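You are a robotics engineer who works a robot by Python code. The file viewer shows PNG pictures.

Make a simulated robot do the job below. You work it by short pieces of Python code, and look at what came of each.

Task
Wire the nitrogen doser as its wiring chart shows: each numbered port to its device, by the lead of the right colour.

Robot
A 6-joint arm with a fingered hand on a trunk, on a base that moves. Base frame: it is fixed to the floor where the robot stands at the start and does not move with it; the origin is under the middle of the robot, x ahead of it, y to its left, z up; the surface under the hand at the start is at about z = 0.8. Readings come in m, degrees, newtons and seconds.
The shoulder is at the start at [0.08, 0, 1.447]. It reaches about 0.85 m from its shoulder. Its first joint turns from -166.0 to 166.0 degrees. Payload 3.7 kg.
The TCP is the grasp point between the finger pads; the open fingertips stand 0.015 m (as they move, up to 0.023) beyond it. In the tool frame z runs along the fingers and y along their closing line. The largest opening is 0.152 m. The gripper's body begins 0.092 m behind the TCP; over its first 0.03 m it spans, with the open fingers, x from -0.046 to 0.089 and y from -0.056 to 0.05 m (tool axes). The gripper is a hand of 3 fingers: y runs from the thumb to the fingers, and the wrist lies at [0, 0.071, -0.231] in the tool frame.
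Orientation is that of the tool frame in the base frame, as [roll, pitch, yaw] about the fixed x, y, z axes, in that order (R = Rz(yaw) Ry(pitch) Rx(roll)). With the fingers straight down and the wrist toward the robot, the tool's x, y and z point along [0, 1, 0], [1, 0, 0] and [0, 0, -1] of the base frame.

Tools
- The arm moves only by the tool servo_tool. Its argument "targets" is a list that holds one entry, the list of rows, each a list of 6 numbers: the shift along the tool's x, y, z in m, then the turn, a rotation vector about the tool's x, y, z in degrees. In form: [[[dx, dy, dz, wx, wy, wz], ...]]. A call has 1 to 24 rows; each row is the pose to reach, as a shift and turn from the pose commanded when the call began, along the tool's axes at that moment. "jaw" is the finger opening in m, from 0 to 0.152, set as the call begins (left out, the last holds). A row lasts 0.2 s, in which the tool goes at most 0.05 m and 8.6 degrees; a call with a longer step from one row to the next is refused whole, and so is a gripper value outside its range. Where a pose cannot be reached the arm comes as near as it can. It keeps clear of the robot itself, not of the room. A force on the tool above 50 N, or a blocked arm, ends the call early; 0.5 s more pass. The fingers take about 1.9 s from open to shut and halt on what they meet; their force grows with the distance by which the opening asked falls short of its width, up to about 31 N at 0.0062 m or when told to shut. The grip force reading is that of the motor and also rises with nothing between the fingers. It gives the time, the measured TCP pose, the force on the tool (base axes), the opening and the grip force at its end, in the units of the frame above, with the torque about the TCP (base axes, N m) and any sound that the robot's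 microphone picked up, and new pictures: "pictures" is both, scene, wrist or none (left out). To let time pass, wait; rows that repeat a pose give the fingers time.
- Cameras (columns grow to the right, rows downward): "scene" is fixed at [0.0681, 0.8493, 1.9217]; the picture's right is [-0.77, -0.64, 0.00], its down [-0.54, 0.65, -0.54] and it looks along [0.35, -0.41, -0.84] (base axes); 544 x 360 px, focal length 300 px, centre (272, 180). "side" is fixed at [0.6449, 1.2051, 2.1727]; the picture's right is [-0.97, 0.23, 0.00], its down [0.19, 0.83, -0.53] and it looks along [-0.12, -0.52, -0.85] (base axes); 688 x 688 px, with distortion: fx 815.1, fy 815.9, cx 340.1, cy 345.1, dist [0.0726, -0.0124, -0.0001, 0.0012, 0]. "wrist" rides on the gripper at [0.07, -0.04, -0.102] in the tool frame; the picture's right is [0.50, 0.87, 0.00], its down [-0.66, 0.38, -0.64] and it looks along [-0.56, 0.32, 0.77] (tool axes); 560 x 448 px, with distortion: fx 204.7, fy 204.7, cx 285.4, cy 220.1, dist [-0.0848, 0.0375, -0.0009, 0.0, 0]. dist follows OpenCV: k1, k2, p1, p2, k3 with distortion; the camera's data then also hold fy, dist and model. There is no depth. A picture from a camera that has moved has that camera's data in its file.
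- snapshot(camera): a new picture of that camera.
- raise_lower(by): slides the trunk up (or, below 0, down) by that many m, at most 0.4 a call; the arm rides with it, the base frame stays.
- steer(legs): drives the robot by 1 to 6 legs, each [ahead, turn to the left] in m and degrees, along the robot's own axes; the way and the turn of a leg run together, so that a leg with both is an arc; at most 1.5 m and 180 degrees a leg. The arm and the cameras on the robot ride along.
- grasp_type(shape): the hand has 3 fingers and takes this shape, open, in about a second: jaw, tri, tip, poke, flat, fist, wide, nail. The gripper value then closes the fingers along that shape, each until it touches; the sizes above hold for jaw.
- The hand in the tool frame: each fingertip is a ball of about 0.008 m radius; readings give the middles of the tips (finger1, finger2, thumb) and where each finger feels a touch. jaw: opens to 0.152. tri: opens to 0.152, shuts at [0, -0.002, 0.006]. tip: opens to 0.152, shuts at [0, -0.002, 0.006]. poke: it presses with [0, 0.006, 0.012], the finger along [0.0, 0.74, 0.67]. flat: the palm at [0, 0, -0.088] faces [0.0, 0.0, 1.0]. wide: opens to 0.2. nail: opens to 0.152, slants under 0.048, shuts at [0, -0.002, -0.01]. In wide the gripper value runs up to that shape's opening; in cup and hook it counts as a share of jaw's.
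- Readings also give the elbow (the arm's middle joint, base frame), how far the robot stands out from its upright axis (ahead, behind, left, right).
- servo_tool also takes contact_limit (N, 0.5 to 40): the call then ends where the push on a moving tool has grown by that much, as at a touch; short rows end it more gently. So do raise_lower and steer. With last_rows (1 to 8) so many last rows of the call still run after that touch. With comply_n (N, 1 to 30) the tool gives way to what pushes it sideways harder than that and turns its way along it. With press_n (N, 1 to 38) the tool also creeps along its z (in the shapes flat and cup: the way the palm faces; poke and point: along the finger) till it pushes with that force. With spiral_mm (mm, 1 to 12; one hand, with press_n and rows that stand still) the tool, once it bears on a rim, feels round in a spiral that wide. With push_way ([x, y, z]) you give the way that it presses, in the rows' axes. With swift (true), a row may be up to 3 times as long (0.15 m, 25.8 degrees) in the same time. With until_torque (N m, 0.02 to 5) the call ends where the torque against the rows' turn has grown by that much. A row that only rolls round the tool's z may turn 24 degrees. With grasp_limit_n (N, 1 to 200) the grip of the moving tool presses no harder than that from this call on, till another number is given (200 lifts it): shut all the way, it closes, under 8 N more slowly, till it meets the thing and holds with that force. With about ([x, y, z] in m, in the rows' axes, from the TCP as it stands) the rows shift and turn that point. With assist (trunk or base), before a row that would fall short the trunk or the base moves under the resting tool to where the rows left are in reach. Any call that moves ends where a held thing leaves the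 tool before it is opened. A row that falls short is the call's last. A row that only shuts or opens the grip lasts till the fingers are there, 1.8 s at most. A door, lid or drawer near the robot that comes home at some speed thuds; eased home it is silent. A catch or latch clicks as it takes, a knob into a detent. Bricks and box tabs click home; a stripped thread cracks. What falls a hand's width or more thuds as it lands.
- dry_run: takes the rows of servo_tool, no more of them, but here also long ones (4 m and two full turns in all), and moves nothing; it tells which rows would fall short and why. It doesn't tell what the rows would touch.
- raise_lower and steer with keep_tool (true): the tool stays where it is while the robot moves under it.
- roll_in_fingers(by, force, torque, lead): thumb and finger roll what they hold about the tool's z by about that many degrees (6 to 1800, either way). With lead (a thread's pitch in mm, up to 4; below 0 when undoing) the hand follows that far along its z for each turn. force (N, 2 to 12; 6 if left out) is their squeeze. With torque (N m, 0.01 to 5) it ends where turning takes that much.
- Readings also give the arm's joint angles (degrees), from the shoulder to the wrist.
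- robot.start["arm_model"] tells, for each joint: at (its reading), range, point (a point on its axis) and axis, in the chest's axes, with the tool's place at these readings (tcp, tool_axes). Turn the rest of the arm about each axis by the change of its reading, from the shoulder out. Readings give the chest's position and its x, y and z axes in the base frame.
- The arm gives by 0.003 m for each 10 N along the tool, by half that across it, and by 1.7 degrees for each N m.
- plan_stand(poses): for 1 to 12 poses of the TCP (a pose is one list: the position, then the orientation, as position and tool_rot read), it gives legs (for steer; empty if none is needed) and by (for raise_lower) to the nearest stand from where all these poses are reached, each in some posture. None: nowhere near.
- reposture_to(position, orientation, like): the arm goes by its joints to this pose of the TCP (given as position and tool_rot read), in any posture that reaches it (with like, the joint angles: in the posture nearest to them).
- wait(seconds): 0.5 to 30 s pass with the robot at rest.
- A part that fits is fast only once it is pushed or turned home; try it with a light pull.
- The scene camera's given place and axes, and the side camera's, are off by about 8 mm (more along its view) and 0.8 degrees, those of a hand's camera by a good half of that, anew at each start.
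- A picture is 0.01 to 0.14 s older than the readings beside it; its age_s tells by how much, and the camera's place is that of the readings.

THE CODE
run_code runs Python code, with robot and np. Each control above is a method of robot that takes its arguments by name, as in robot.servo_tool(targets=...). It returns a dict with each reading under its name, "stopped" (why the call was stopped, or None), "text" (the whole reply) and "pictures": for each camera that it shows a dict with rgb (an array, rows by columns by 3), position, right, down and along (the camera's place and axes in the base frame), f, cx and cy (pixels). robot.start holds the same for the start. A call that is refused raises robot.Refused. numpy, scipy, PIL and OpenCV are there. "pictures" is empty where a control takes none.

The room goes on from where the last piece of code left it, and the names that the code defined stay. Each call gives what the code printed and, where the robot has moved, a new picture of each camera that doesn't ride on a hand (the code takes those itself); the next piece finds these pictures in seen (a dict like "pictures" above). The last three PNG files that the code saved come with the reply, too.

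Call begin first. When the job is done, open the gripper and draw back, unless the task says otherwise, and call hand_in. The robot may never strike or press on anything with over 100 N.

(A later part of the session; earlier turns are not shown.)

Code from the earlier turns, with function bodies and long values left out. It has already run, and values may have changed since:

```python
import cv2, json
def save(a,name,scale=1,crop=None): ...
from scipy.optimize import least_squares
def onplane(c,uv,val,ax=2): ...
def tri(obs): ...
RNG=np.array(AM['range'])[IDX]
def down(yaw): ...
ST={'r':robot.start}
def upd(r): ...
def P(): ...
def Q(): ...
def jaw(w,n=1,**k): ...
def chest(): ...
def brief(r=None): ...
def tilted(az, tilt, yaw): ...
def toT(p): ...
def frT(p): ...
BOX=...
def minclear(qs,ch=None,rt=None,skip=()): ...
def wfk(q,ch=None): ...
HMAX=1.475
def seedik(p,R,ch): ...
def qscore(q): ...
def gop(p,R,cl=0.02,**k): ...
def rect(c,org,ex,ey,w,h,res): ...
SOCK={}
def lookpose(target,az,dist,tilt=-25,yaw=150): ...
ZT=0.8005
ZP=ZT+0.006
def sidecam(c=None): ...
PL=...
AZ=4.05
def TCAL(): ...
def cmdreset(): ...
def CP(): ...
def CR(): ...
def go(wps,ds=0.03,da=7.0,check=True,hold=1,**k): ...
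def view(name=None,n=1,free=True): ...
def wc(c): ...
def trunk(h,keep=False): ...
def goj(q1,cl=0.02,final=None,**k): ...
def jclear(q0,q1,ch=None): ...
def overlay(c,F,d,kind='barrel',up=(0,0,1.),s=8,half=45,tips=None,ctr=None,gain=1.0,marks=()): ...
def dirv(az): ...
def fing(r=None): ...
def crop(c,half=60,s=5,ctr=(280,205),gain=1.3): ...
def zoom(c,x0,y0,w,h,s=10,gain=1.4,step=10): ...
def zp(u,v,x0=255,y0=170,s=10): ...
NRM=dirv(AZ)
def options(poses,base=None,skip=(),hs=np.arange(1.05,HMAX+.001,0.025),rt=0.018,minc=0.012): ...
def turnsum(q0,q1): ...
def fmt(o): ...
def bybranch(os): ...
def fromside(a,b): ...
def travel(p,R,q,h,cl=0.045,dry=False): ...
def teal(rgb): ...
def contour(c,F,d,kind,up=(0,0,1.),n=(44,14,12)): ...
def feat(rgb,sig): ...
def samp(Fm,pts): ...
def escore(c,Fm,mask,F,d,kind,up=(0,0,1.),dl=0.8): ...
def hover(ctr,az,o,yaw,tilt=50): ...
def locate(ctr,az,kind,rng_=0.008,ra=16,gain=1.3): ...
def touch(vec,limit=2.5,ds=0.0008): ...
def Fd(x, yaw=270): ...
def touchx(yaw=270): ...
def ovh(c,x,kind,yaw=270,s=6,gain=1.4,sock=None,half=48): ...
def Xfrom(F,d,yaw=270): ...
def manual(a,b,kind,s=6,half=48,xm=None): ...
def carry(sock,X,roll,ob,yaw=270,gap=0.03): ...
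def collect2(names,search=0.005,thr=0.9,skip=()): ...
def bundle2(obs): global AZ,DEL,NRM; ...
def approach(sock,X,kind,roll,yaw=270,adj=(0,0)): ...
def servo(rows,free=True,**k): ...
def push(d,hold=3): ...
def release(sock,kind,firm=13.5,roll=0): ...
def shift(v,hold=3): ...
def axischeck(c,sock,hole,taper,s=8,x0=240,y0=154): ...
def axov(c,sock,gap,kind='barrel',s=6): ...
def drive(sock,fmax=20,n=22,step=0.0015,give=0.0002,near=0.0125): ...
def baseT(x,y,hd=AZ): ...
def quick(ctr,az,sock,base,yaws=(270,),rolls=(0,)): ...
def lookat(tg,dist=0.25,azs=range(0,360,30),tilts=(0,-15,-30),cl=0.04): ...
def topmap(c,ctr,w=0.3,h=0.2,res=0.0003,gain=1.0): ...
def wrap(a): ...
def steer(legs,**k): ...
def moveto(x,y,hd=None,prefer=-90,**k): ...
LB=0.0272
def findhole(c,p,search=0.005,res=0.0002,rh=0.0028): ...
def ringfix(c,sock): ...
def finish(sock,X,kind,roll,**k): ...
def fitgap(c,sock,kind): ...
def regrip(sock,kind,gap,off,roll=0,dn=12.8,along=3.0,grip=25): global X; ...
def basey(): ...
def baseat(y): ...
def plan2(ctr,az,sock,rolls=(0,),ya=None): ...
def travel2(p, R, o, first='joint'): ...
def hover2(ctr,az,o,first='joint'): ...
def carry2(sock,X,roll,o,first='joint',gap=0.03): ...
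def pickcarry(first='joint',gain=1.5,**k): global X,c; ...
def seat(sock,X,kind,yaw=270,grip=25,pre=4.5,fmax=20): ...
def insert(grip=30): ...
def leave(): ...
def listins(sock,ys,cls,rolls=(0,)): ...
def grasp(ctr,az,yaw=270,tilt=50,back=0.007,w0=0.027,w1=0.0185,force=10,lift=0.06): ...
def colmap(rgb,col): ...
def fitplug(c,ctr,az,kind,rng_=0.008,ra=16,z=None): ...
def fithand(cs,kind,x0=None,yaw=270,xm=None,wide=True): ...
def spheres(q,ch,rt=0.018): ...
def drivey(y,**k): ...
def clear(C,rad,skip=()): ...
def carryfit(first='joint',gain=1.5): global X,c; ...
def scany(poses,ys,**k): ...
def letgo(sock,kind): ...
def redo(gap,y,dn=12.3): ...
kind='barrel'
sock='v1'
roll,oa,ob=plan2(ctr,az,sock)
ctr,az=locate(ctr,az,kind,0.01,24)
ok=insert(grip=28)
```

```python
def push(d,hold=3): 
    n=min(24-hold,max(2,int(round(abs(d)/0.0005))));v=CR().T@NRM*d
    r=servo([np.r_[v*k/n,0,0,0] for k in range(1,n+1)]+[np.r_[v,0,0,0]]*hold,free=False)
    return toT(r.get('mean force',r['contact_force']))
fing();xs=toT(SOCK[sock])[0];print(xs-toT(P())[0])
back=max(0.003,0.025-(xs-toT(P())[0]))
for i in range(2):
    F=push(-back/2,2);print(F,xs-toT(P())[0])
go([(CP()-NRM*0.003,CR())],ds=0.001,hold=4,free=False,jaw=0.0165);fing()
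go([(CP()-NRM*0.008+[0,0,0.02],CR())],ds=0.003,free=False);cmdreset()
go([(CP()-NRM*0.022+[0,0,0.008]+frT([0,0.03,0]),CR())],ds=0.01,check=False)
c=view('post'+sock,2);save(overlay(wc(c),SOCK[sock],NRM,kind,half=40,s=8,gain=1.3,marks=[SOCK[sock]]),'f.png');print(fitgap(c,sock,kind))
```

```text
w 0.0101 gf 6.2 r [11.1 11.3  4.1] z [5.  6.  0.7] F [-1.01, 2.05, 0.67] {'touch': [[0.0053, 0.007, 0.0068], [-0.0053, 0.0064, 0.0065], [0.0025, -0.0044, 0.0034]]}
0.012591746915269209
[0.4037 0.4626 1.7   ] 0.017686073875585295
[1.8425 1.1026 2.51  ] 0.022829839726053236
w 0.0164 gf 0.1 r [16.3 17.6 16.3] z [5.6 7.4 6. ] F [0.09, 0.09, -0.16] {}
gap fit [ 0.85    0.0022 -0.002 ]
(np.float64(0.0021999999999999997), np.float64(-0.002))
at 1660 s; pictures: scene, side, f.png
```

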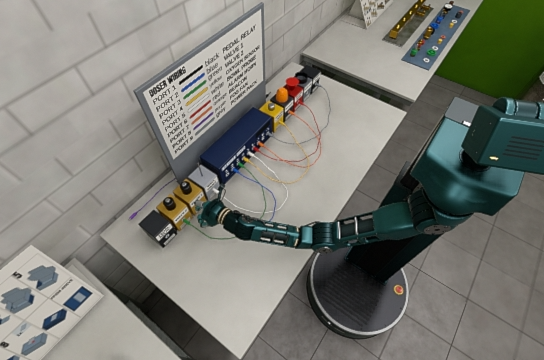

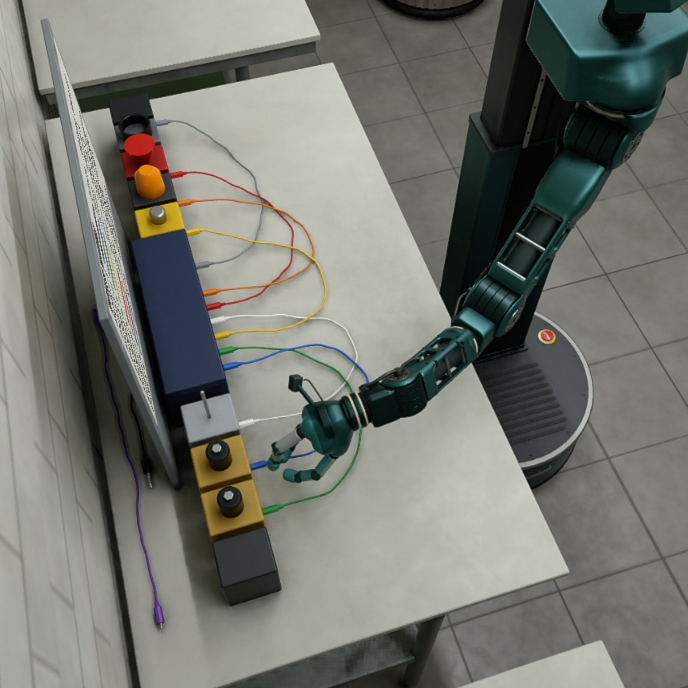

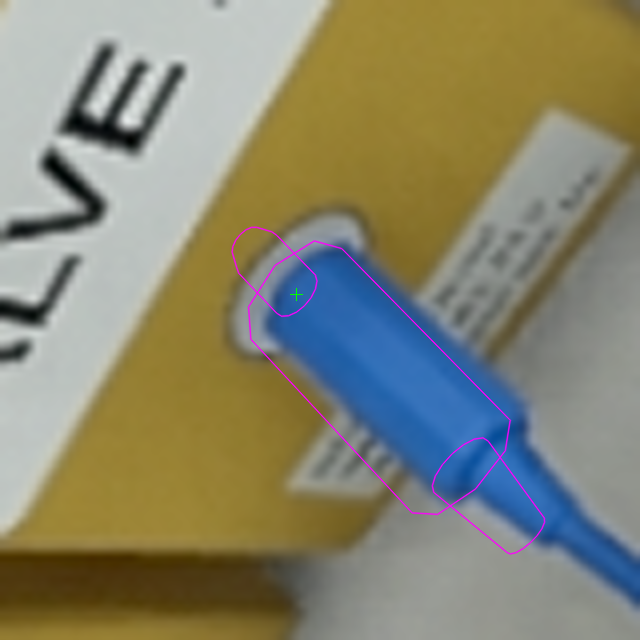

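```python
leave(); go([(CP()-NRM*0.05+[0,0,0.03],CR())]); trunk(1.4)
print(ST['r']['text'])
print(RNG, HMAX)
a=zoom(seen['scene'],90,230,160,130,5,1.6); b=zoom(seen['side'],270,580,200,108,4,1.6)
save(a,'a.png'); save(b,'b.png')
```

```text
t: 1664.9
position: [0.5259, 0.6122, 1.1412]
tool_rot: [-135.3, -0.1, -83.1]
contact_force: [0.1, -0.8, -0.1]
moment: [-0.03, 0.01, 0.0]
gripper_width: 0.0164
gripper_force: 0.1
shape: tip
fingertips: [[0.0143, 0.0079, 0.0056], [-0.0152, 0.0089, 0.0074], [0.0006, -0.0163, 0.006]]
joint angles: [52.7, 32.9, 0.0, 92.6, -45.7, -52.1, -144.3]
elbow: [0.1417, 0.4336, 1.1312]
trunk travel left (down, up): [-0.761, 0.079]
robot x, y, heading: [-0.0139, 0.2097, 94.2]
stands out: [0.418, 0.268, 0.304, 0.595]
chest position: [-0.015, 0.2102, 1.3991]
chest axes: [[-0.0712, 0.9975, 0.0], [-0.9975, -0.0712, 0.0001], [0.0001, 0.0, 1.0]]
[[-164.  164.]
 [ -66.  124.]
 [   2.  147.]
 [-164.  164.]
 [-115.   55.]
 [-172.  172.]] 1.475
at 1665 s; pictures: scene, side, a.png, b.png
```

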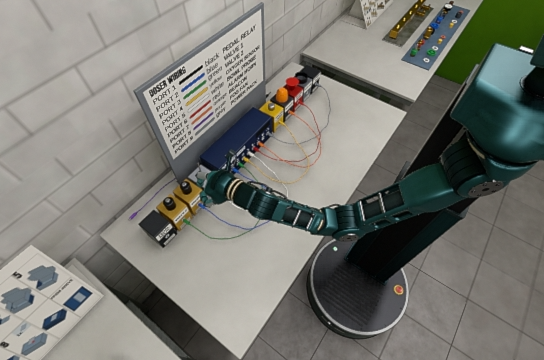

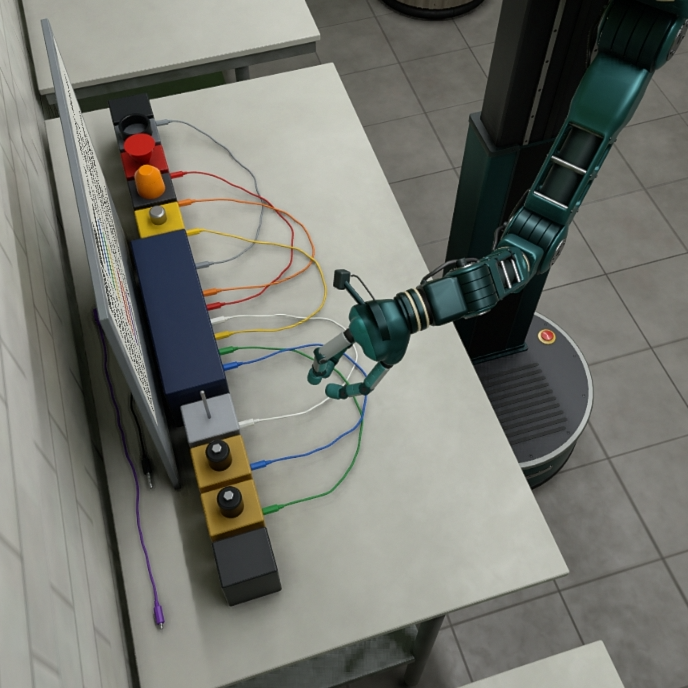

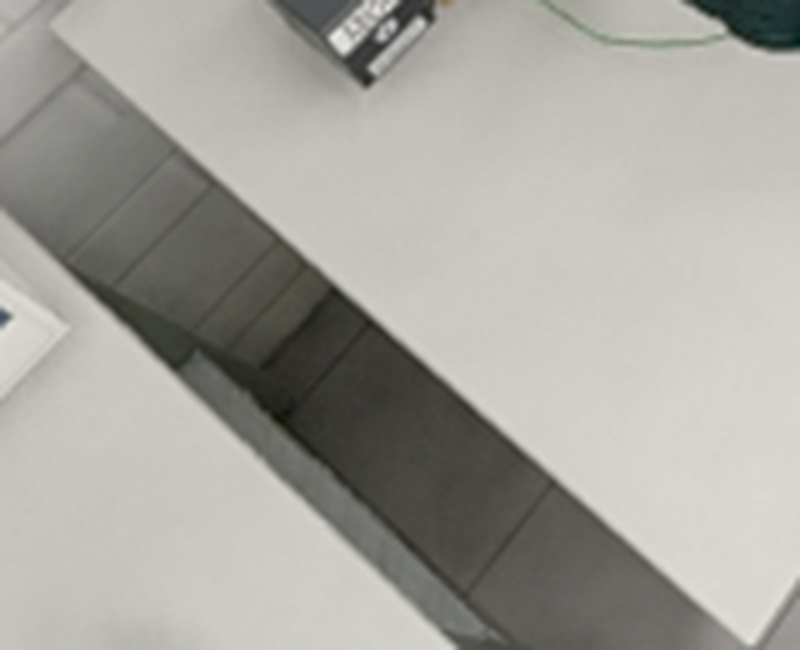

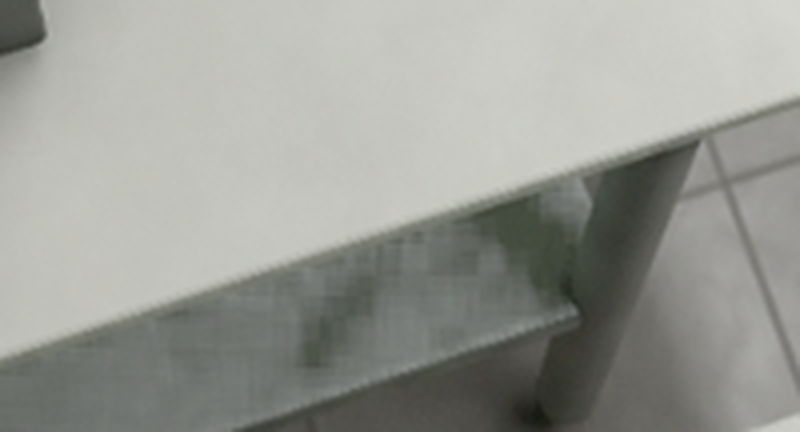

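```python
S=sidecam()
for uv in [(411,684),(405,683),(417,684)]: print(toT(onplane(S,uv,0.0)).round(3))
for z in (0.15,0.2,0.25,0.3): print(z,toT(onplane(S,(414,657),z)).round(3),toT(onplane(S,(415,624),z)).round(3))
for uv in [(568,572),(137,687),(332,63)]: print('table',toT(onplane(S,uv,ZT)).round(3))
for uv in [(600,641),(463,686),(318,39)]: print('nb',toT(onplane(S,uv,0.8)).round(3))
def topR(tilt,azh=AZ,yaw=90): return tilted(azh,tilt,yaw)
print(down(90).round(2),down(270).round(2))
ctrP=PL['purpleL'][0]
for bx in (0.11,0.13,0.15):
  for by in (0.6,0.66):
    for tilt in (0,5,10,15):
        R=tilted(AZ,tilt,270);p=np.array([ctrP[0],ctrP[1],ZT+0.014])
        os=options([(p+[0,0,0.05],R),(p,R)],baseT(bx,by),hs=np.arange(1.0,1.26,0.025),minc=-0.05)
        print(bx,by,tilt,[fmt(o) for o in bybranch(os)])
```

```text
[0.449 0.834 0.   ]
[0.462 0.828 0.   ]
[0.435 0.839 0.   ]
0.15 [0.441 0.804 0.15 ] [0.413 0.735 0.15 ]
0.2 [0.449 0.813 0.2  ] [0.421 0.746 0.2  ]
0.25 [0.456 0.821 0.25 ] [0.429 0.756 0.25 ]
0.3 [0.463 0.83  0.3  ] [0.437 0.766 0.3  ]
table [0.242 0.866 0.8  ]
table [0.961 0.828 0.8  ]
table [ 0.238 -0.49   0.8  ]
nb [0.243 0.98  0.8  ]
nb [0.477 0.979 0.8  ]
nb [ 0.245 -0.589  0.8  ]
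[[ 0.  1.  0.]
 [ 1. -0. -0.]
 [ 0.  0. -1.]] [[-0. -1. -0.]
 [-1.  0.  0.]
 [ 0.  0. -1.]]
0.11 0.6 0 []
0.11 0.6 5 []
0.11 0.6 10 []
0.11 0.6 15 ['h=1.050 m=0 cl=0.018 q=[-12, 82, 23, -13, -51, -164]']
0.11 0.66 0 []
0.11 0.66 5 []
0.11 0.66 10 []
0.11 0.66 15 ['h=1.125 m=1 cl=0.024 q=[-7, 70, 34, -7, -49, -171]']
0.13 0.6 0 []
0.13 0.6 5 []
0.13 0.6 10 ['h=1.050 m=4 cl=0.021 q=[-13, 82, 26, -11, -59, -166]']
0.13 0.6 15 ['h=1.150 m=8 cl=0.019 q=[-13, 65, 40, -14, -51, -164]']
0.13 0.66 0 []
0.13 0.66 5 []
0.13 0.66 10 ['h=1.150 m=0 cl=0.029 q=[-7, 68, 34, -7, -53, -172]']
0.13 0.66 15 ['h=1.200 m=2 cl=0.024 q=[-7, 59, 41, -8, -46, -170]']
0.15 0.6 0 []
0.15 0.6 5 ['h=1.075 m=4 cl=0.019 q=[-13, 79, 28, -10, -63, -167]']
0.15 0.6 10 ['h=1.175 m=7 cl=0.027 q=[-13, 63, 40, -12, -55, -165]']
0.15 0.6 15 ['h=1.200 m=9 cl=0.020 q=[-13, 56, 48, -14, -51, -163]']
0.15 0.66 0 []
0.15 0.66 5 ['h=1.175 m=-8 cl=0.019 q=[-7, 67, 33, -6, -56, -172]']
0.15 0.66 10 ['h=1.200 m=1 cl=0.029 q=[-7, 59, 44, -7, -54, -171]']
0.15 0.66 15 ['h=1.250 m=3 cl=0.024 q=[-7, 52, 46, -9, -43, -169]']
at 1665 s; pictures: none, as the robot has not moved
```

```python
q=np.array([60,15,110,-12,-85,-160.]);p,R=wfk(q);print(toT(p),R[:,2],jclear(Q(),q))
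goj(q,0.05);brief();print(ST['r']['stands out'])
drivey(0.58)
steer([[0,wrap(AZ-chest()[3])]]);c_=chest();print(toT([*c_[:2],0]),c_,ST['r']['stands out'])
```

```text
[0.3825 0.4932 0.9717] [ 0.0124  0.0632 -0.9979] (0.1079, 'column')
p [0.3472, 0.5189, 0.9729] rot [-178.3, 3.3, -77.9] F [0.3, -0.7, 0.1] w 0.0164 gf 0.1 q [60.0, 15.0, 110.0, -12.0, -85.0, -160.0] ch [-0.015, 0.21, 1.399, 94.083] stop None
[0.334, 0.268, 0.304, 0.451]
base T [0.001 0.577] 94.1
[0.     0.5792 0.    ] (-0.0409, 0.5778, 1.3994, np.float64(6.217440572890431)) [0.334, 0.268, 0.304, 0.451]
at 1674 s; pictures: scene, side
```

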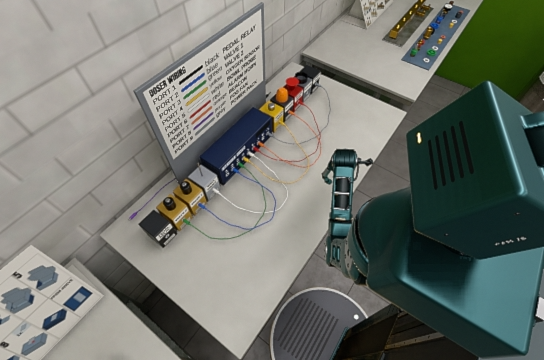

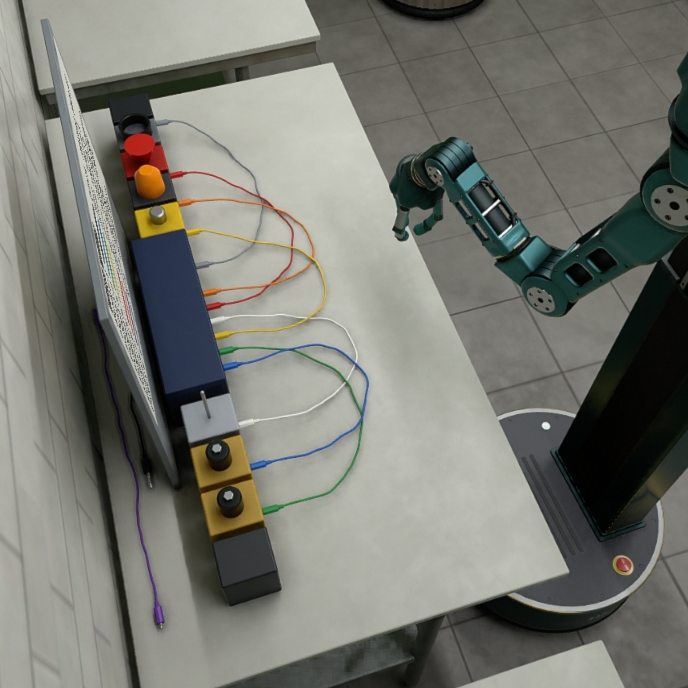

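```python
save(zoom(seen['side'],470,390,210,250,4,1.3),'a.png'); save(zoom(seen['scene'],255,270,130,90,6,1.3),'b.png')
```

```text
at 1674 s; pictures: a.png, b.png
```

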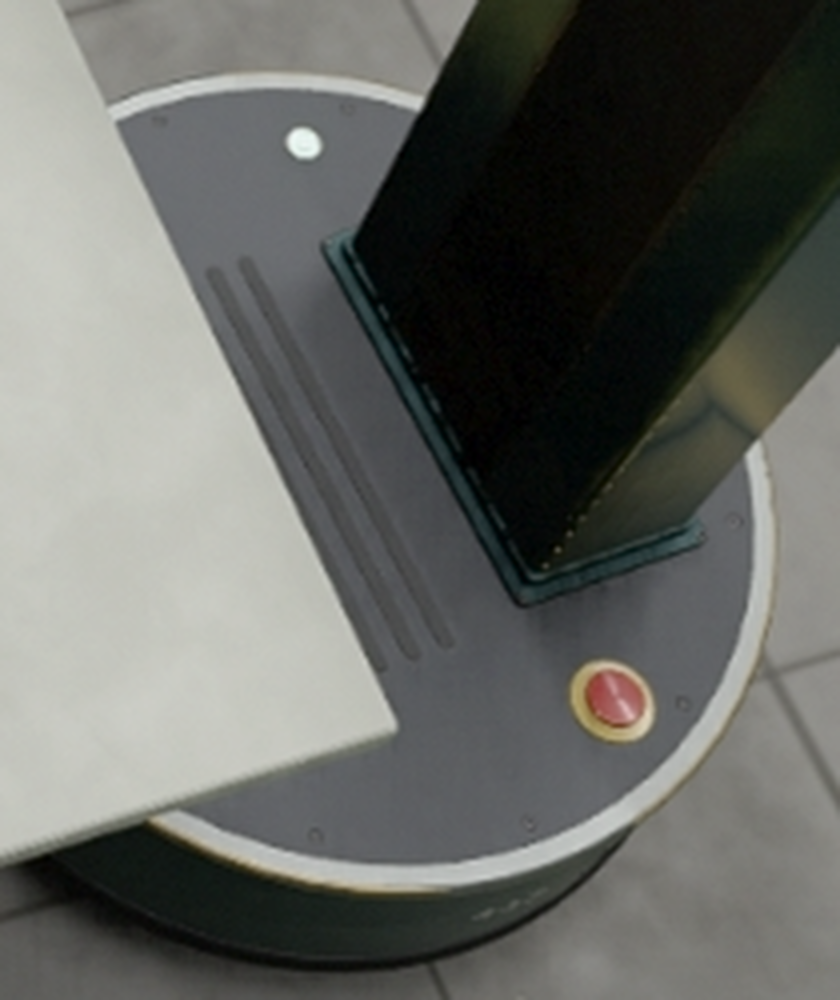

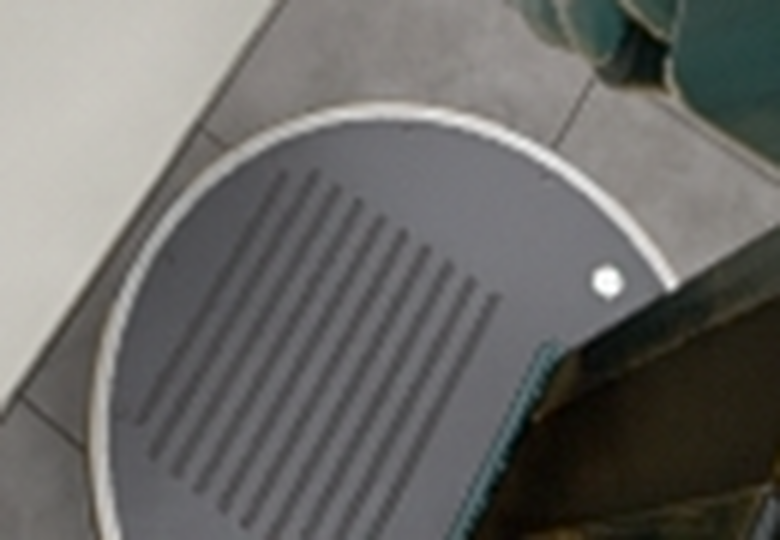

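```python
pa=[(110,105),(250,70),(415,95),(762,440),(778,560),(755,690),(640,820),(400,895),(150,825)]
pb=[(87,430),(110,290),(200,168),(390,100),(560,145),(682,282),(100,535)]
print(toT(tri([(S,zp(303,143,470,390,4)),(seen['scene'],zp(607,282,255,270,6))])[0]) if isinstance(tri([(S,zp(303,143,470,390,4)),(seen['scene'],zp(607,282,255,270,6))]),tuple) else toT(tri([(S,zp(303,143,470,390,4)),(seen['scene'],zp(607,282,255,270,6))])))
for z in (0.15,0.2,0.25,0.3):
    for cam,pts,o in ((S,pa,(470,390,4)),(seen['scene'],pb,(255,270,6))):
        W=np.array([toT(onplane(cam,zp(*u,*o),z))[:2] for u in pts]);s=least_squares(lambda x:np.linalg.norm(W-x[:2],axis=1)-x[2],[0,0.58,0.27]);print(z,s.x.round(3),np.abs(s.fun).max().round(4))
# camera poses low in front of the table
TCc=TCAL();best=[]
for h in (1.0,1.1,1.2,1.3):
  ch=list(chest());ch[2]=h
  for a in range(0,360,30):
    for t in (0,15,-15,30):
      p,R=lookpose(frT([0.43,0.3,0.28]),a,0.55,t)
      for s in seedik(p,R,ch):
        mc=minclear(s,ch,0.03)
        if mc[0]>0.05: best.append((round(qscore(s)),h,a,t,toT(p).round(2),s.round(),mc))
for b in sorted(best,key=lambda b:-b[0])[:10]: print(b)
```

```text
[-0.0776  0.3871  0.2389]
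0.15 [-0.033  0.555  0.279] 0.0031
0.15 [-0.01   0.576  0.283] 0.0044
0.2 [-0.014  0.569  0.272] 0.003
0.2 [-0.006  0.584  0.275] 0.0043
0.25 [0.005 0.584 0.265] 0.003
0.25 [-0.002  0.591  0.267] 0.0041
0.3 [0.024 0.599 0.258] 0.0029
0.3 [0.002 0.599 0.259] 0.004
(34, 1.2, 330, 30, array([0.1 , 0.52, 0.42]), array([-109.,  -20.,   56.,   26.,  -65.,   77.]), (0.0644, 'column'))
(31, 1.2, 0, 15, array([0.08, 0.32, 0.52]), array([  97.,  -13.,   86.,   -9.,  -39., -141.]), (0.1007, 'column'))
(27, 1.1, 0, 15, array([0.08, 0.32, 0.52]), array([  97.,  -17.,  111.,   -7.,  -60., -145.]), (0.094, 'table'))
(15, 1.0, 0, 15, array([0.08, 0.32, 0.52]), array([  97.,  -15.,  132.,   -6.,  -83., -148.]), (0.0972, 'table'))
(5, 1.0, 30, 30, array([0.07, 0.13, 0.42]), array([106.,  30.,  48.,  31., -59., 167.]), (0.067, 'column'))
(4, 1.2, 30, 15, array([0.12, 0.15, 0.52]), array([  94.,   26.,   34., -160.,   28.,   -8.]), (0.0993, 'column'))
(4, 1.3, 0, 15, array([0.08, 0.32, 0.52]), array([  97.,    0.,   44.,  -29.,  -12., -119.]), (0.1011, 'column'))
(4, 1.3, 0, 15, array([0.08, 0.32, 0.52]), array([ 97.,   0.,  44., 150.,  12.,  61.]), (0.1011, 'column'))
(0, 1.2, 30, 15, array([0.12, 0.15, 0.52]), array([ 94.,  26.,  34.,  20., -28., 172.]), (0.0992, 'column'))
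at 1674 s; pictures: none, as the robot has not moved
```

```python
print(toT(tri([(S,(219,450)),(seen['scene'],(184,185))])) if not isinstance(tri([(S,(219,450)),(seen['scene'],(184,185))]),tuple) else tri([(S,(219,450)),(seen['scene'],(184,185))]))
R=tilted(AZ,15,270)
gop(frT([0.60,0.70,1.08]),R,0.05);brief()
r=steer([[0.135,0]]);c_=chest();print(toT([*c_[:2],0]),c_)
trunk(1.33)
go([(frT([0.86,0.74,1.01]),R)]);jaw(0.08,3);c=view('pl1',2);brief();print(minclear(Q()))
save(cv2.resize(c['rgb'],None,fx=2,fy=2,interpolation=cv2.INTER_CUBIC),'a.png')
```

```text
(array([0.708 , 0.6021, 0.9533]), [0.93, 0.4])
p [0.5514, 0.7409, 1.0822] rot [-165.0, 0.0, -86.2] F [-0.3, -0.6, 0.3] w 0.0164 gf 0.0 q [-15.0, 30.0, 105.0, -14.0, -82.0, -168.0] ch [-0.041, 0.578, 1.399, 6.217] stop None
[0.134  0.5852 0.    ] (0.0923, 0.5932, 1.3984, np.float64(6.263629530200634))
p [0.8063, 0.798, 1.007] rot [-165.0, 0.0, -86.2] F [-0.3, -0.1, 1.1] w 0.0788 gf 0.0 q [-14.0, 50.0, 63.0, -16.0, -61.0, -162.0] ch [0.094, 0.593, 1.33, 6.269] stop None
(0.0531, 'topsL')
at 1686 s; pictures: scene, side, a.png
```

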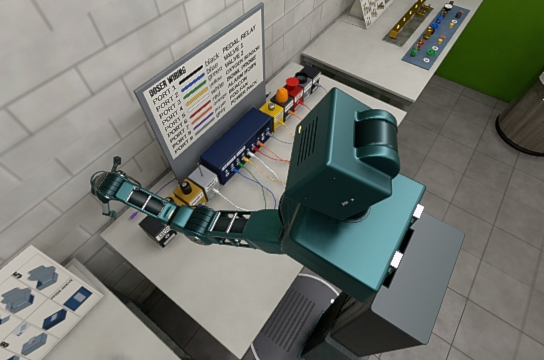

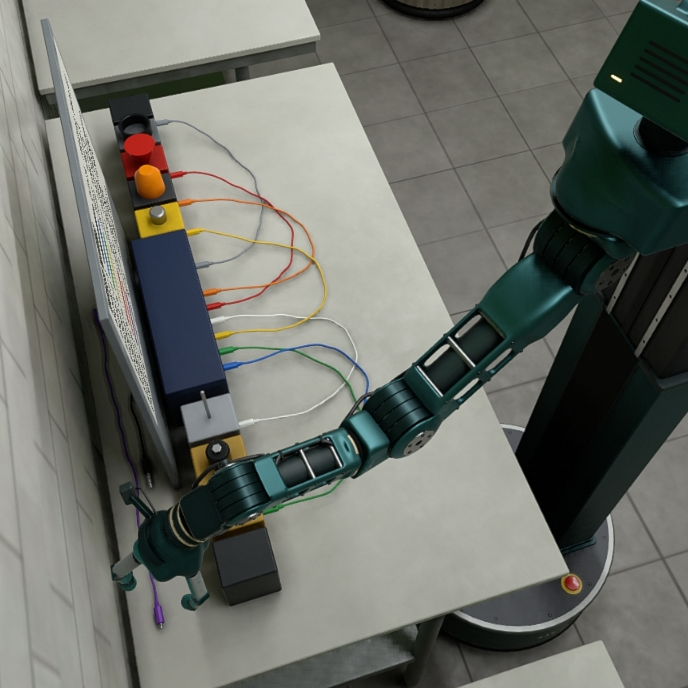

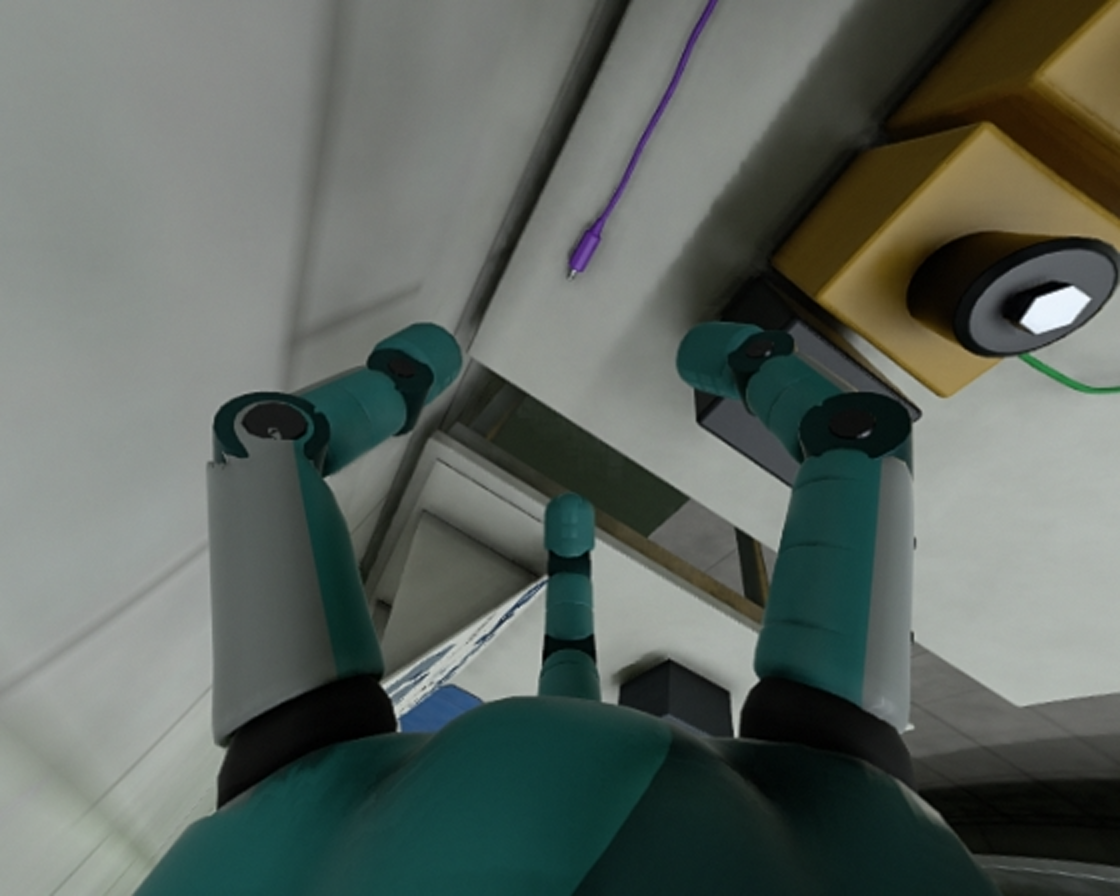

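```python
c1=c
go([(frT([0.80,0.74,1.06]),R)]);c2=view('pl2',2)
save(cv2.resize(c2['rgb'],None,fx=2,fy=2,interpolation=cv2.INTER_CUBIC),'a.png')
for uv in [(470,355),(630,0),(1030,705),(585,252),(570,278)]: print(toT(onplane(wc(c1),(uv[0]/2-.25,uv[1]/2-.25),ZT+(0.006 if 560<uv[0]<600 else 0))).round(3))
# plane sweep for the wall
g1=None;res=[]
for x in np.arange(0.94,1.04,0.004):
    o=frT([x,0.76,1.02]);ims=[rect(wc(cc),o,frT([0,-1,0]),np.array([0,0,-1.]),110,110,0.0015).mean(2).astype(np.float32) for cc in (c1,c2)]
    ims=[cv2.GaussianBlur(i,(0,0),1)-cv2.GaussianBlur(i,(0,0),8) for i in ims]
    res.append((round(x,3),round(float(np.corrcoef(ims[0].ravel(),ims[1].ravel())[0,1]),2)))
print(res)
```

```text
[0.95  0.861 0.8  ]
[0.954 0.605 0.8  ]
[0.24 0.85 0.8 ]
[0.906 0.731 0.806]
[0.906 0.753 0.806]
[(np.float64(0.94), 0.16), (np.float64(0.944), 0.17), (np.float64(0.948), 0.18), (np.float64(0.952), 0.18), (np.float64(0.956), 0.19), (np.float64(0.96), 0.2), (np.float64(0.964), 0.19), (np.float64(0.968), 0.18), (np.float64(0.972), 0.17), (np.float64(0.976), 0.16), (np.float64(0.98), 0.15), (np.float64(0.984), 0.15), (np.float64(0.988), 0.16), (np.float64(0.992), 0.16), (np.float64(0.996), 0.16), (np.float64(1.0), 0.17), (np.float64(1.004), 0.18), (np.float64(1.008), 0.18), (np.float64(1.012), 0.18), (np.float64(1.016), 0.19), (np.float64(1.02), 0.19), (np.float64(1.024), 0.19), (np.float64(1.028), 0.2), (np.float64(1.032), 0.21), (np.float64(1.036), 0.22), (np.float64(1.04), 0.23)]
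at 1687 s; pictures: scene, side, a.png
```

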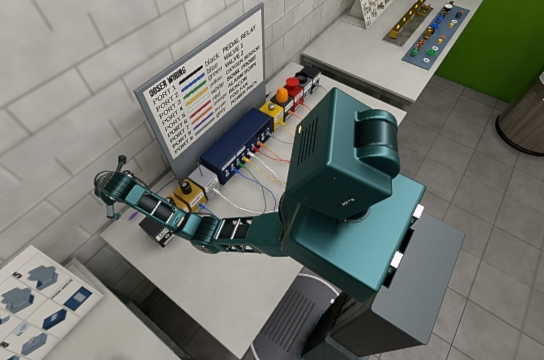

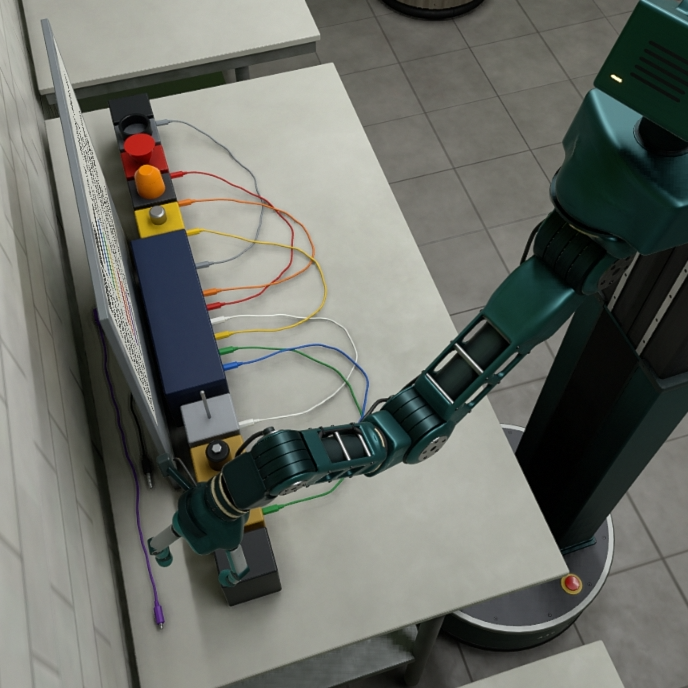

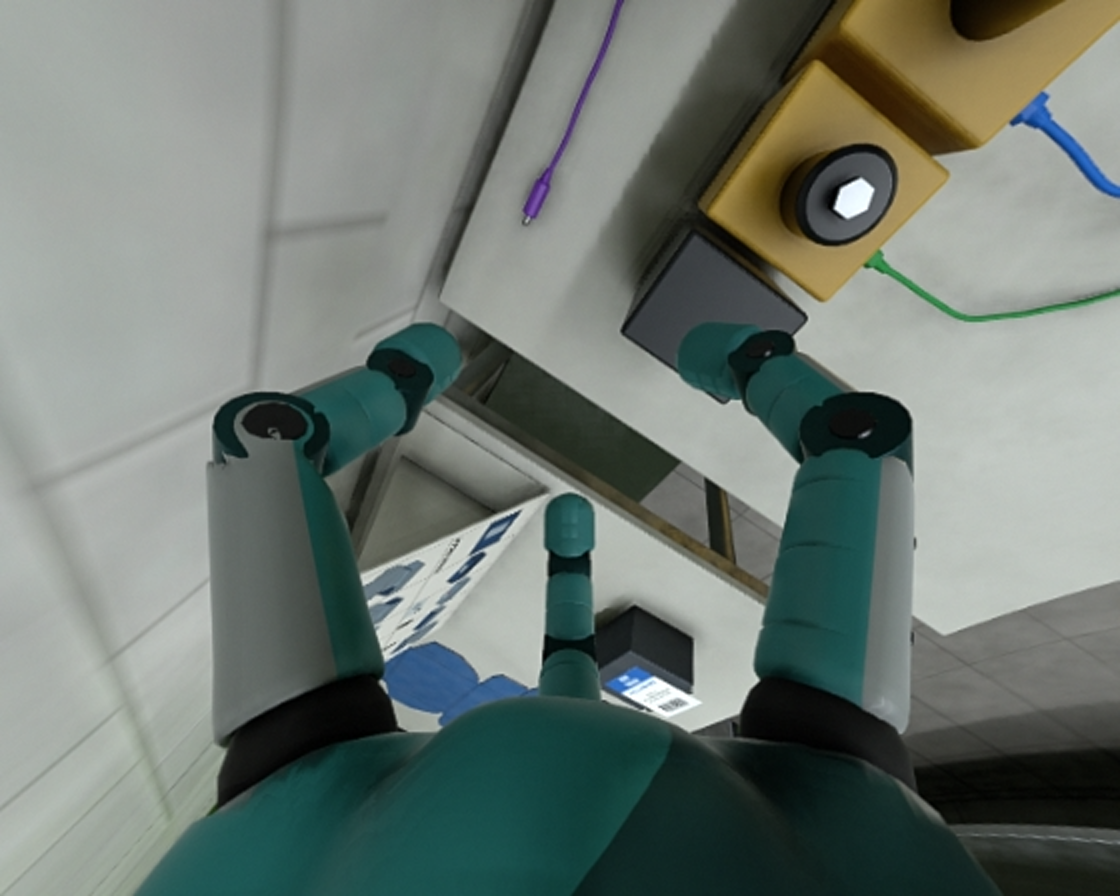

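```python
def t2(a,b): 
    p,e=tri([(wc(c1),(a[0]/2-.25,a[1]/2-.25)),(wc(c2),(b[0]/2-.25,b[1]/2-.25))]);return toT(p).round(3),e
print('wall',t2((297,340),(270,233)),t2((419,289),(386,218)))
print('corner',t2((470,355),(441,298)))
print('knob',t2((1057,308),(853,198)))
print('v2 top',t2((818,300),(698,207)),t2((985,122),(818,60)),t2((945,397),(822,301)))
print('relay',t2((697,420),(622,330)),t2((920,415),(806,317)))
print('tip',t2((570,278),(526,224)))
COL='purple';kind='barrel'
ctr,az,s=fitplug(wc(c1),frT([0.906,0.731,ZP]),94,kind,0.006,16);print(toT(ctr),az,s)
save(overlay(wc(c1),ctr+LB/2*dirv(az),dirv(az),kind,half=30,s=10),'t.png')
```

```text
wall (array([0.967, 0.777, 0.998]), [0.1, 0.08]) (array([0.966, 0.776, 0.907]), [0.89, 0.76])
corner (array([0.945, 0.851, 0.817]), [0.58, 0.52])
knob (array([0.751, 0.629, 0.959]), [1.47, 0.92])
v2 top (array([0.801, 0.666, 0.932]), [0.42, 0.34]) (array([0.792, 0.591, 0.905]), [0.28, 0.2]) (array([0.71 , 0.665, 0.911]), [0.43, 0.34])
relay (array([0.794, 0.749, 0.909]), [0.38, 0.33]) (array([0.711, 0.678, 0.912]), [0.3, 0.25])
tip (array([0.906, 0.753, 0.804]), [0.37, 0.33])
[0.9068 0.7306 0.8065] 94.24394015811049 1.9495668785985907
at 1687 s; pictures: t.png
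```

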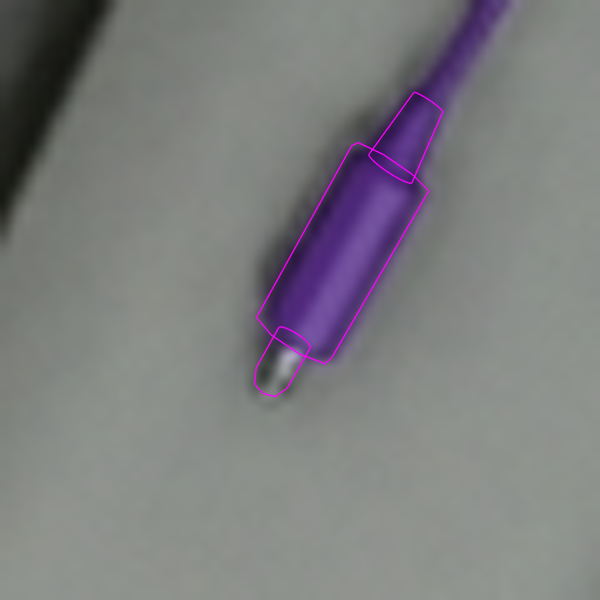

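```python
BOX['wall']=([0.965,-3,0],[1.2,3,3]);BOX['devs']=([0.707,-0.4,0.8005],[0.799,0.755,0.911])
BOX['topsL']=([0.729,0.44,0.9],[0.775,0.652,0.962]);BOX['rod']=([0.745,0.45,0.9],[0.76,0.47,0.99])
def top3(ctr,azh,tilt,r=0.0186,lift=0.0):
    R=tilted(azh,tilt,270);m=R@np.array([0,-r/4,0.006]);f=R@np.array([0,r/2,0.006])
    return np.array([ctr[0]-m[0],ctr[1]-m[1],ZT+0.008+lift-f[2]]),R
def rep(p,R,h,rt=0.024,base=None):
    ch=list(chest());ch[2]=h
    if base is not None: ch=[base[0],base[1],h,base[2]]
    S_=seedik(p,R,ch)
    if not S_: print(h,'no ik');return
    q=min(S_,key=lambda s:np.abs(s-Q()).max());cl=clear(*spheres(q,ch,rt));print(round(h,3),q.round(),{k:round(float(v),3) for k,v in cl.items() if v<0.06 and k!='table'});return q
for h in (1.1,1.15,1.2):
    rep(*top3(ctr,az-90,13),h);rep(*top3(frT([0.868,0.755,0]),az-90,13),h);rep(*top3(frT([0.868,0.755,0]),az-90,4),h)
```

```text
1.1 [ -12.   64.   43.  -13.  -56. -164.] {'devs': 0.034, 'topsL': 0.035, 'wall': 0.015}
1.1 [ -15.   56.   61.  -15.  -66. -163.] {'devs': -0.001, 'topsL': 0.055, 'wall': 0.054}
1.1 [ -14.   66.   42.  -12.  -66. -163.] {'devs': 0.017, 'topsL': 0.058, 'wall': 0.047}
1.15 [ -12.   62.   36.  -15.  -47. -161.] {'devs': 0.034, 'topsL': 0.041, 'wall': 0.015}
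1.15 [ -15.   53.   56.  -16.  -59. -161.] {'devs': -0.001, 'topsL': 0.058, 'wall': 0.054}
1.15 [ -14.   64.   36.  -13.  -58. -161.] {'devs': 0.017, 'wall': 0.047}
1.2 no ik
1.2 [ -15.   51.   49.  -18.  -50. -157.] {'devs': -0.001, 'wall': 0.054}
1.2 no ik
at 1687 s; pictures: none, as the robot has not moved
```

```python
jaw(0.032,4)
p,R=top3(ctr,az-90,12)
go([(frT([0.83,0.74,1.06]),R)])
ps=[(p+[0,0,0.18]-NRM*0.03,R)]
r=robot.raise_lower(by=-0.15,keep_tool=True);upd(r);cmdreset();brief()
go([(p+[0,0,0.14]-NRM*0.02,R)],ds=0.02);print(minclear(Q()))
trunk(1.125);brief();print(minclear(Q()))
go([(p+[0,0,0.05]-NRM*0.005,R)],ds=0.01,contact_limit=4);brief();print(minclear(Q()))
ctr,az=locate(ctr,az,kind,0.004,8);print(toT(ctr))
```

```text
p [0.777, 0.7957, 1.0599] rot [-168.1, -0.2, -85.8] F [-0.6, -0.8, 0.4] w 0.0308 gf 0.0 q [-15.0, 69.0, 73.0, -13.0, -90.0, -170.0] ch [0.093, 0.593, 1.18, 6.269] stop None
(0.0338, 'wall')
p [0.8279, 0.7903, 0.9027] rot [-167.9, 0.2, -85.7] F [0.3, 1.1, -0.5] w 0.0308 gf 0.0 q [-12.0, 65.0, 55.0, -12.0, -69.0, -167.0] ch [0.093, 0.593, 1.125, 6.269] stop None
(0.0341, 'wall')
p [0.8412, 0.7931, 0.8653] rot [-167.9, 0.2, -85.7] F [-0.1, -0.1, -0.9] w 0.0308 gf 0.0 q [-12.0, 65.0, 46.0, -12.0, -60.0, -165.0] ch [0.093, 0.593, 1.125, 6.269] stop None
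(0.0197, 'wall')
plug [0.8524 0.7905 0.8065] 95.0 score 1.9 moved [-0.6 -2.3  0. ]
[0.9061 0.7283 0.8065]
at 1699 s; pictures: scene, side, t.png
```

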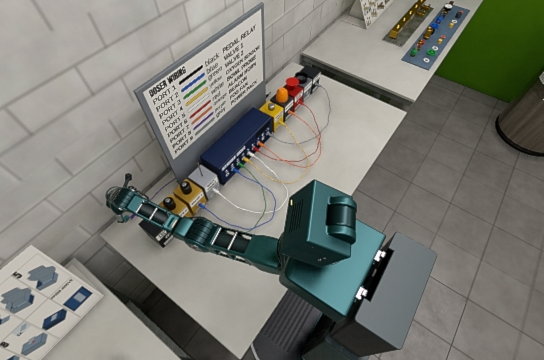

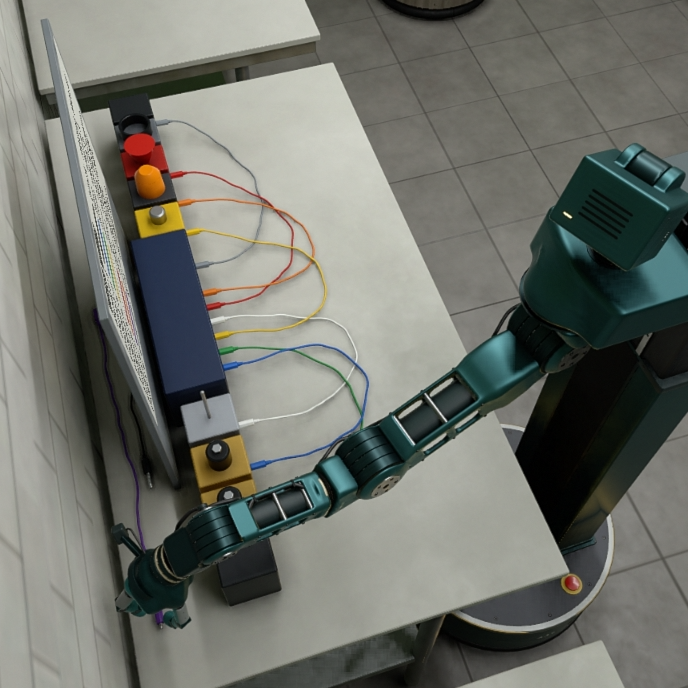

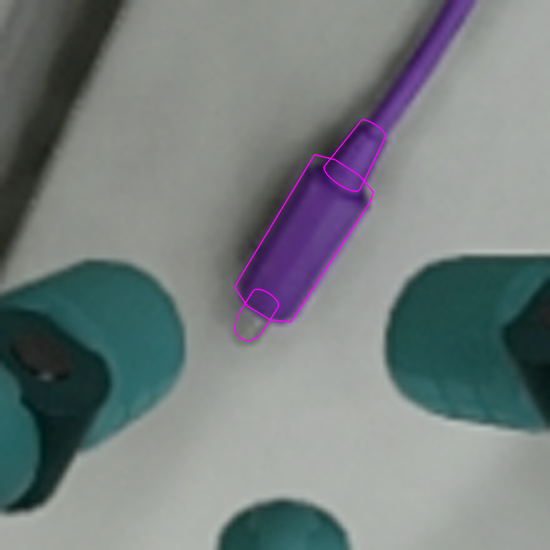

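```python
p,R=top3(ctr,az-90,12)
go([(p+[0,0,0.022],R)],ds=0.005,contact_limit=4);cmdreset();view()
go([(p+[0,0,0.008],R)],ds=0.003,contact_limit=3)
a=touch([0,0,-0.012],2.0);print(a,P()-p);fing()
c0=view(None,1,False)
jaw(0.024,4,free=False,grasp_limit_n=4);fing()
jaw(0.012,6,free=False,grasp_limit_n=4);fing()
c=view(None,1,False)
save(np.hstack([crop(c0,55,5),crop(c,55,5)]),'t.png')
```

```text
True [ 0.001  -0.0004  0.0028]
w 0.0308 gf 0.1 r [23.9 24.5 23.9] z [5.9 6.4 6.7] F [0.4, 0.1, 0.5] {'touch': [None, [-0.0168, 0.0158, 0.016], None]}
w 0.0239 gf 0.1 r [20.2 19.5 19.9] z [6.  6.  5.6] F [0.37, 0.06, 0.09] {}
w 0.0137 gf 3.0 r [13.  11.3 13.3] z [4.7 3.5 4.7] F [-0.06, -0.06, 0.83] {'touch': [[0.01, 0.0012, 0.0114], [-0.0092, 0.0002, 0.0127], [0.0007, -0.0078, 0.0098]]}
at 1709 s; pictures: scene, side, t.png
```

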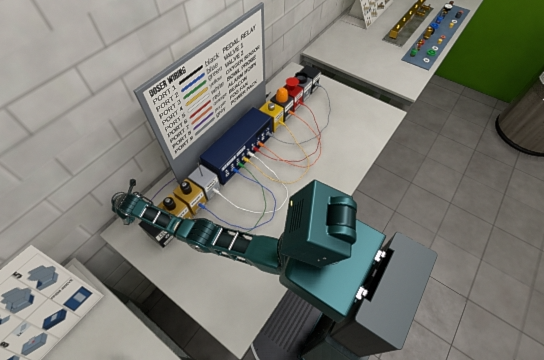

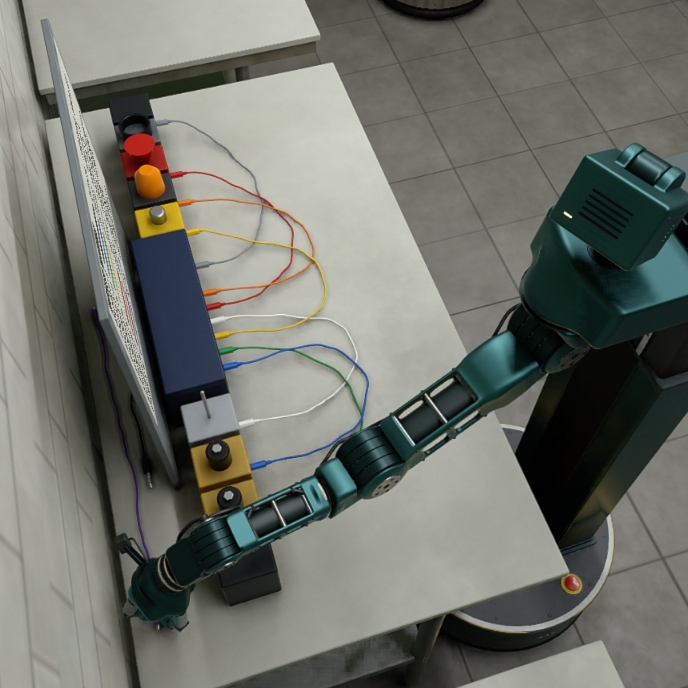

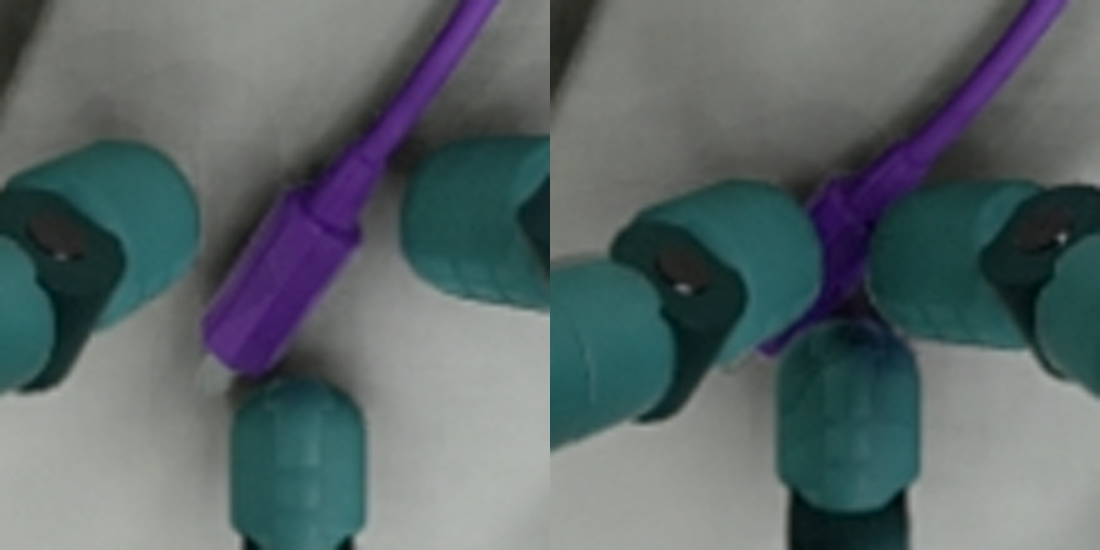

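```python
go([(CP()+frT([-0.021,0.015,0]),CR())],ds=0.002,free=False,contact_limit=5);fing()
c0=view(None,1,False)
jaw(0.032,4,free=False);go([(CP()+[0,0,0.02],CR())],ds=0.004,free=False);cmdreset()
ctr,az=locate(ctr+frT([-0.02,0.014,0]),az,kind,0.008,24);print(toT(ctr),minclear(Q(),skip=('table',)))
```

```text
STOPPED stopped in row 8: the held thing left the tool; the commanded pose is now the measured one
w 0.0109 gf 0.1 r [13.2 14.1 14.9] z [6.8 6.  6.9] F [-0.2, 0.1, 1.8] {'touch': [None, None, [0.0006, -0.0123, 0.0129]]}
plug [0.8476 0.7901 0.8065] 101.8 score 0.55 moved [ 16.1 -13.    0. ]
[0.9013 0.7282 0.8065] (0.0245, 'wall')
at 1714 s; pictures: scene, side, t.png
```

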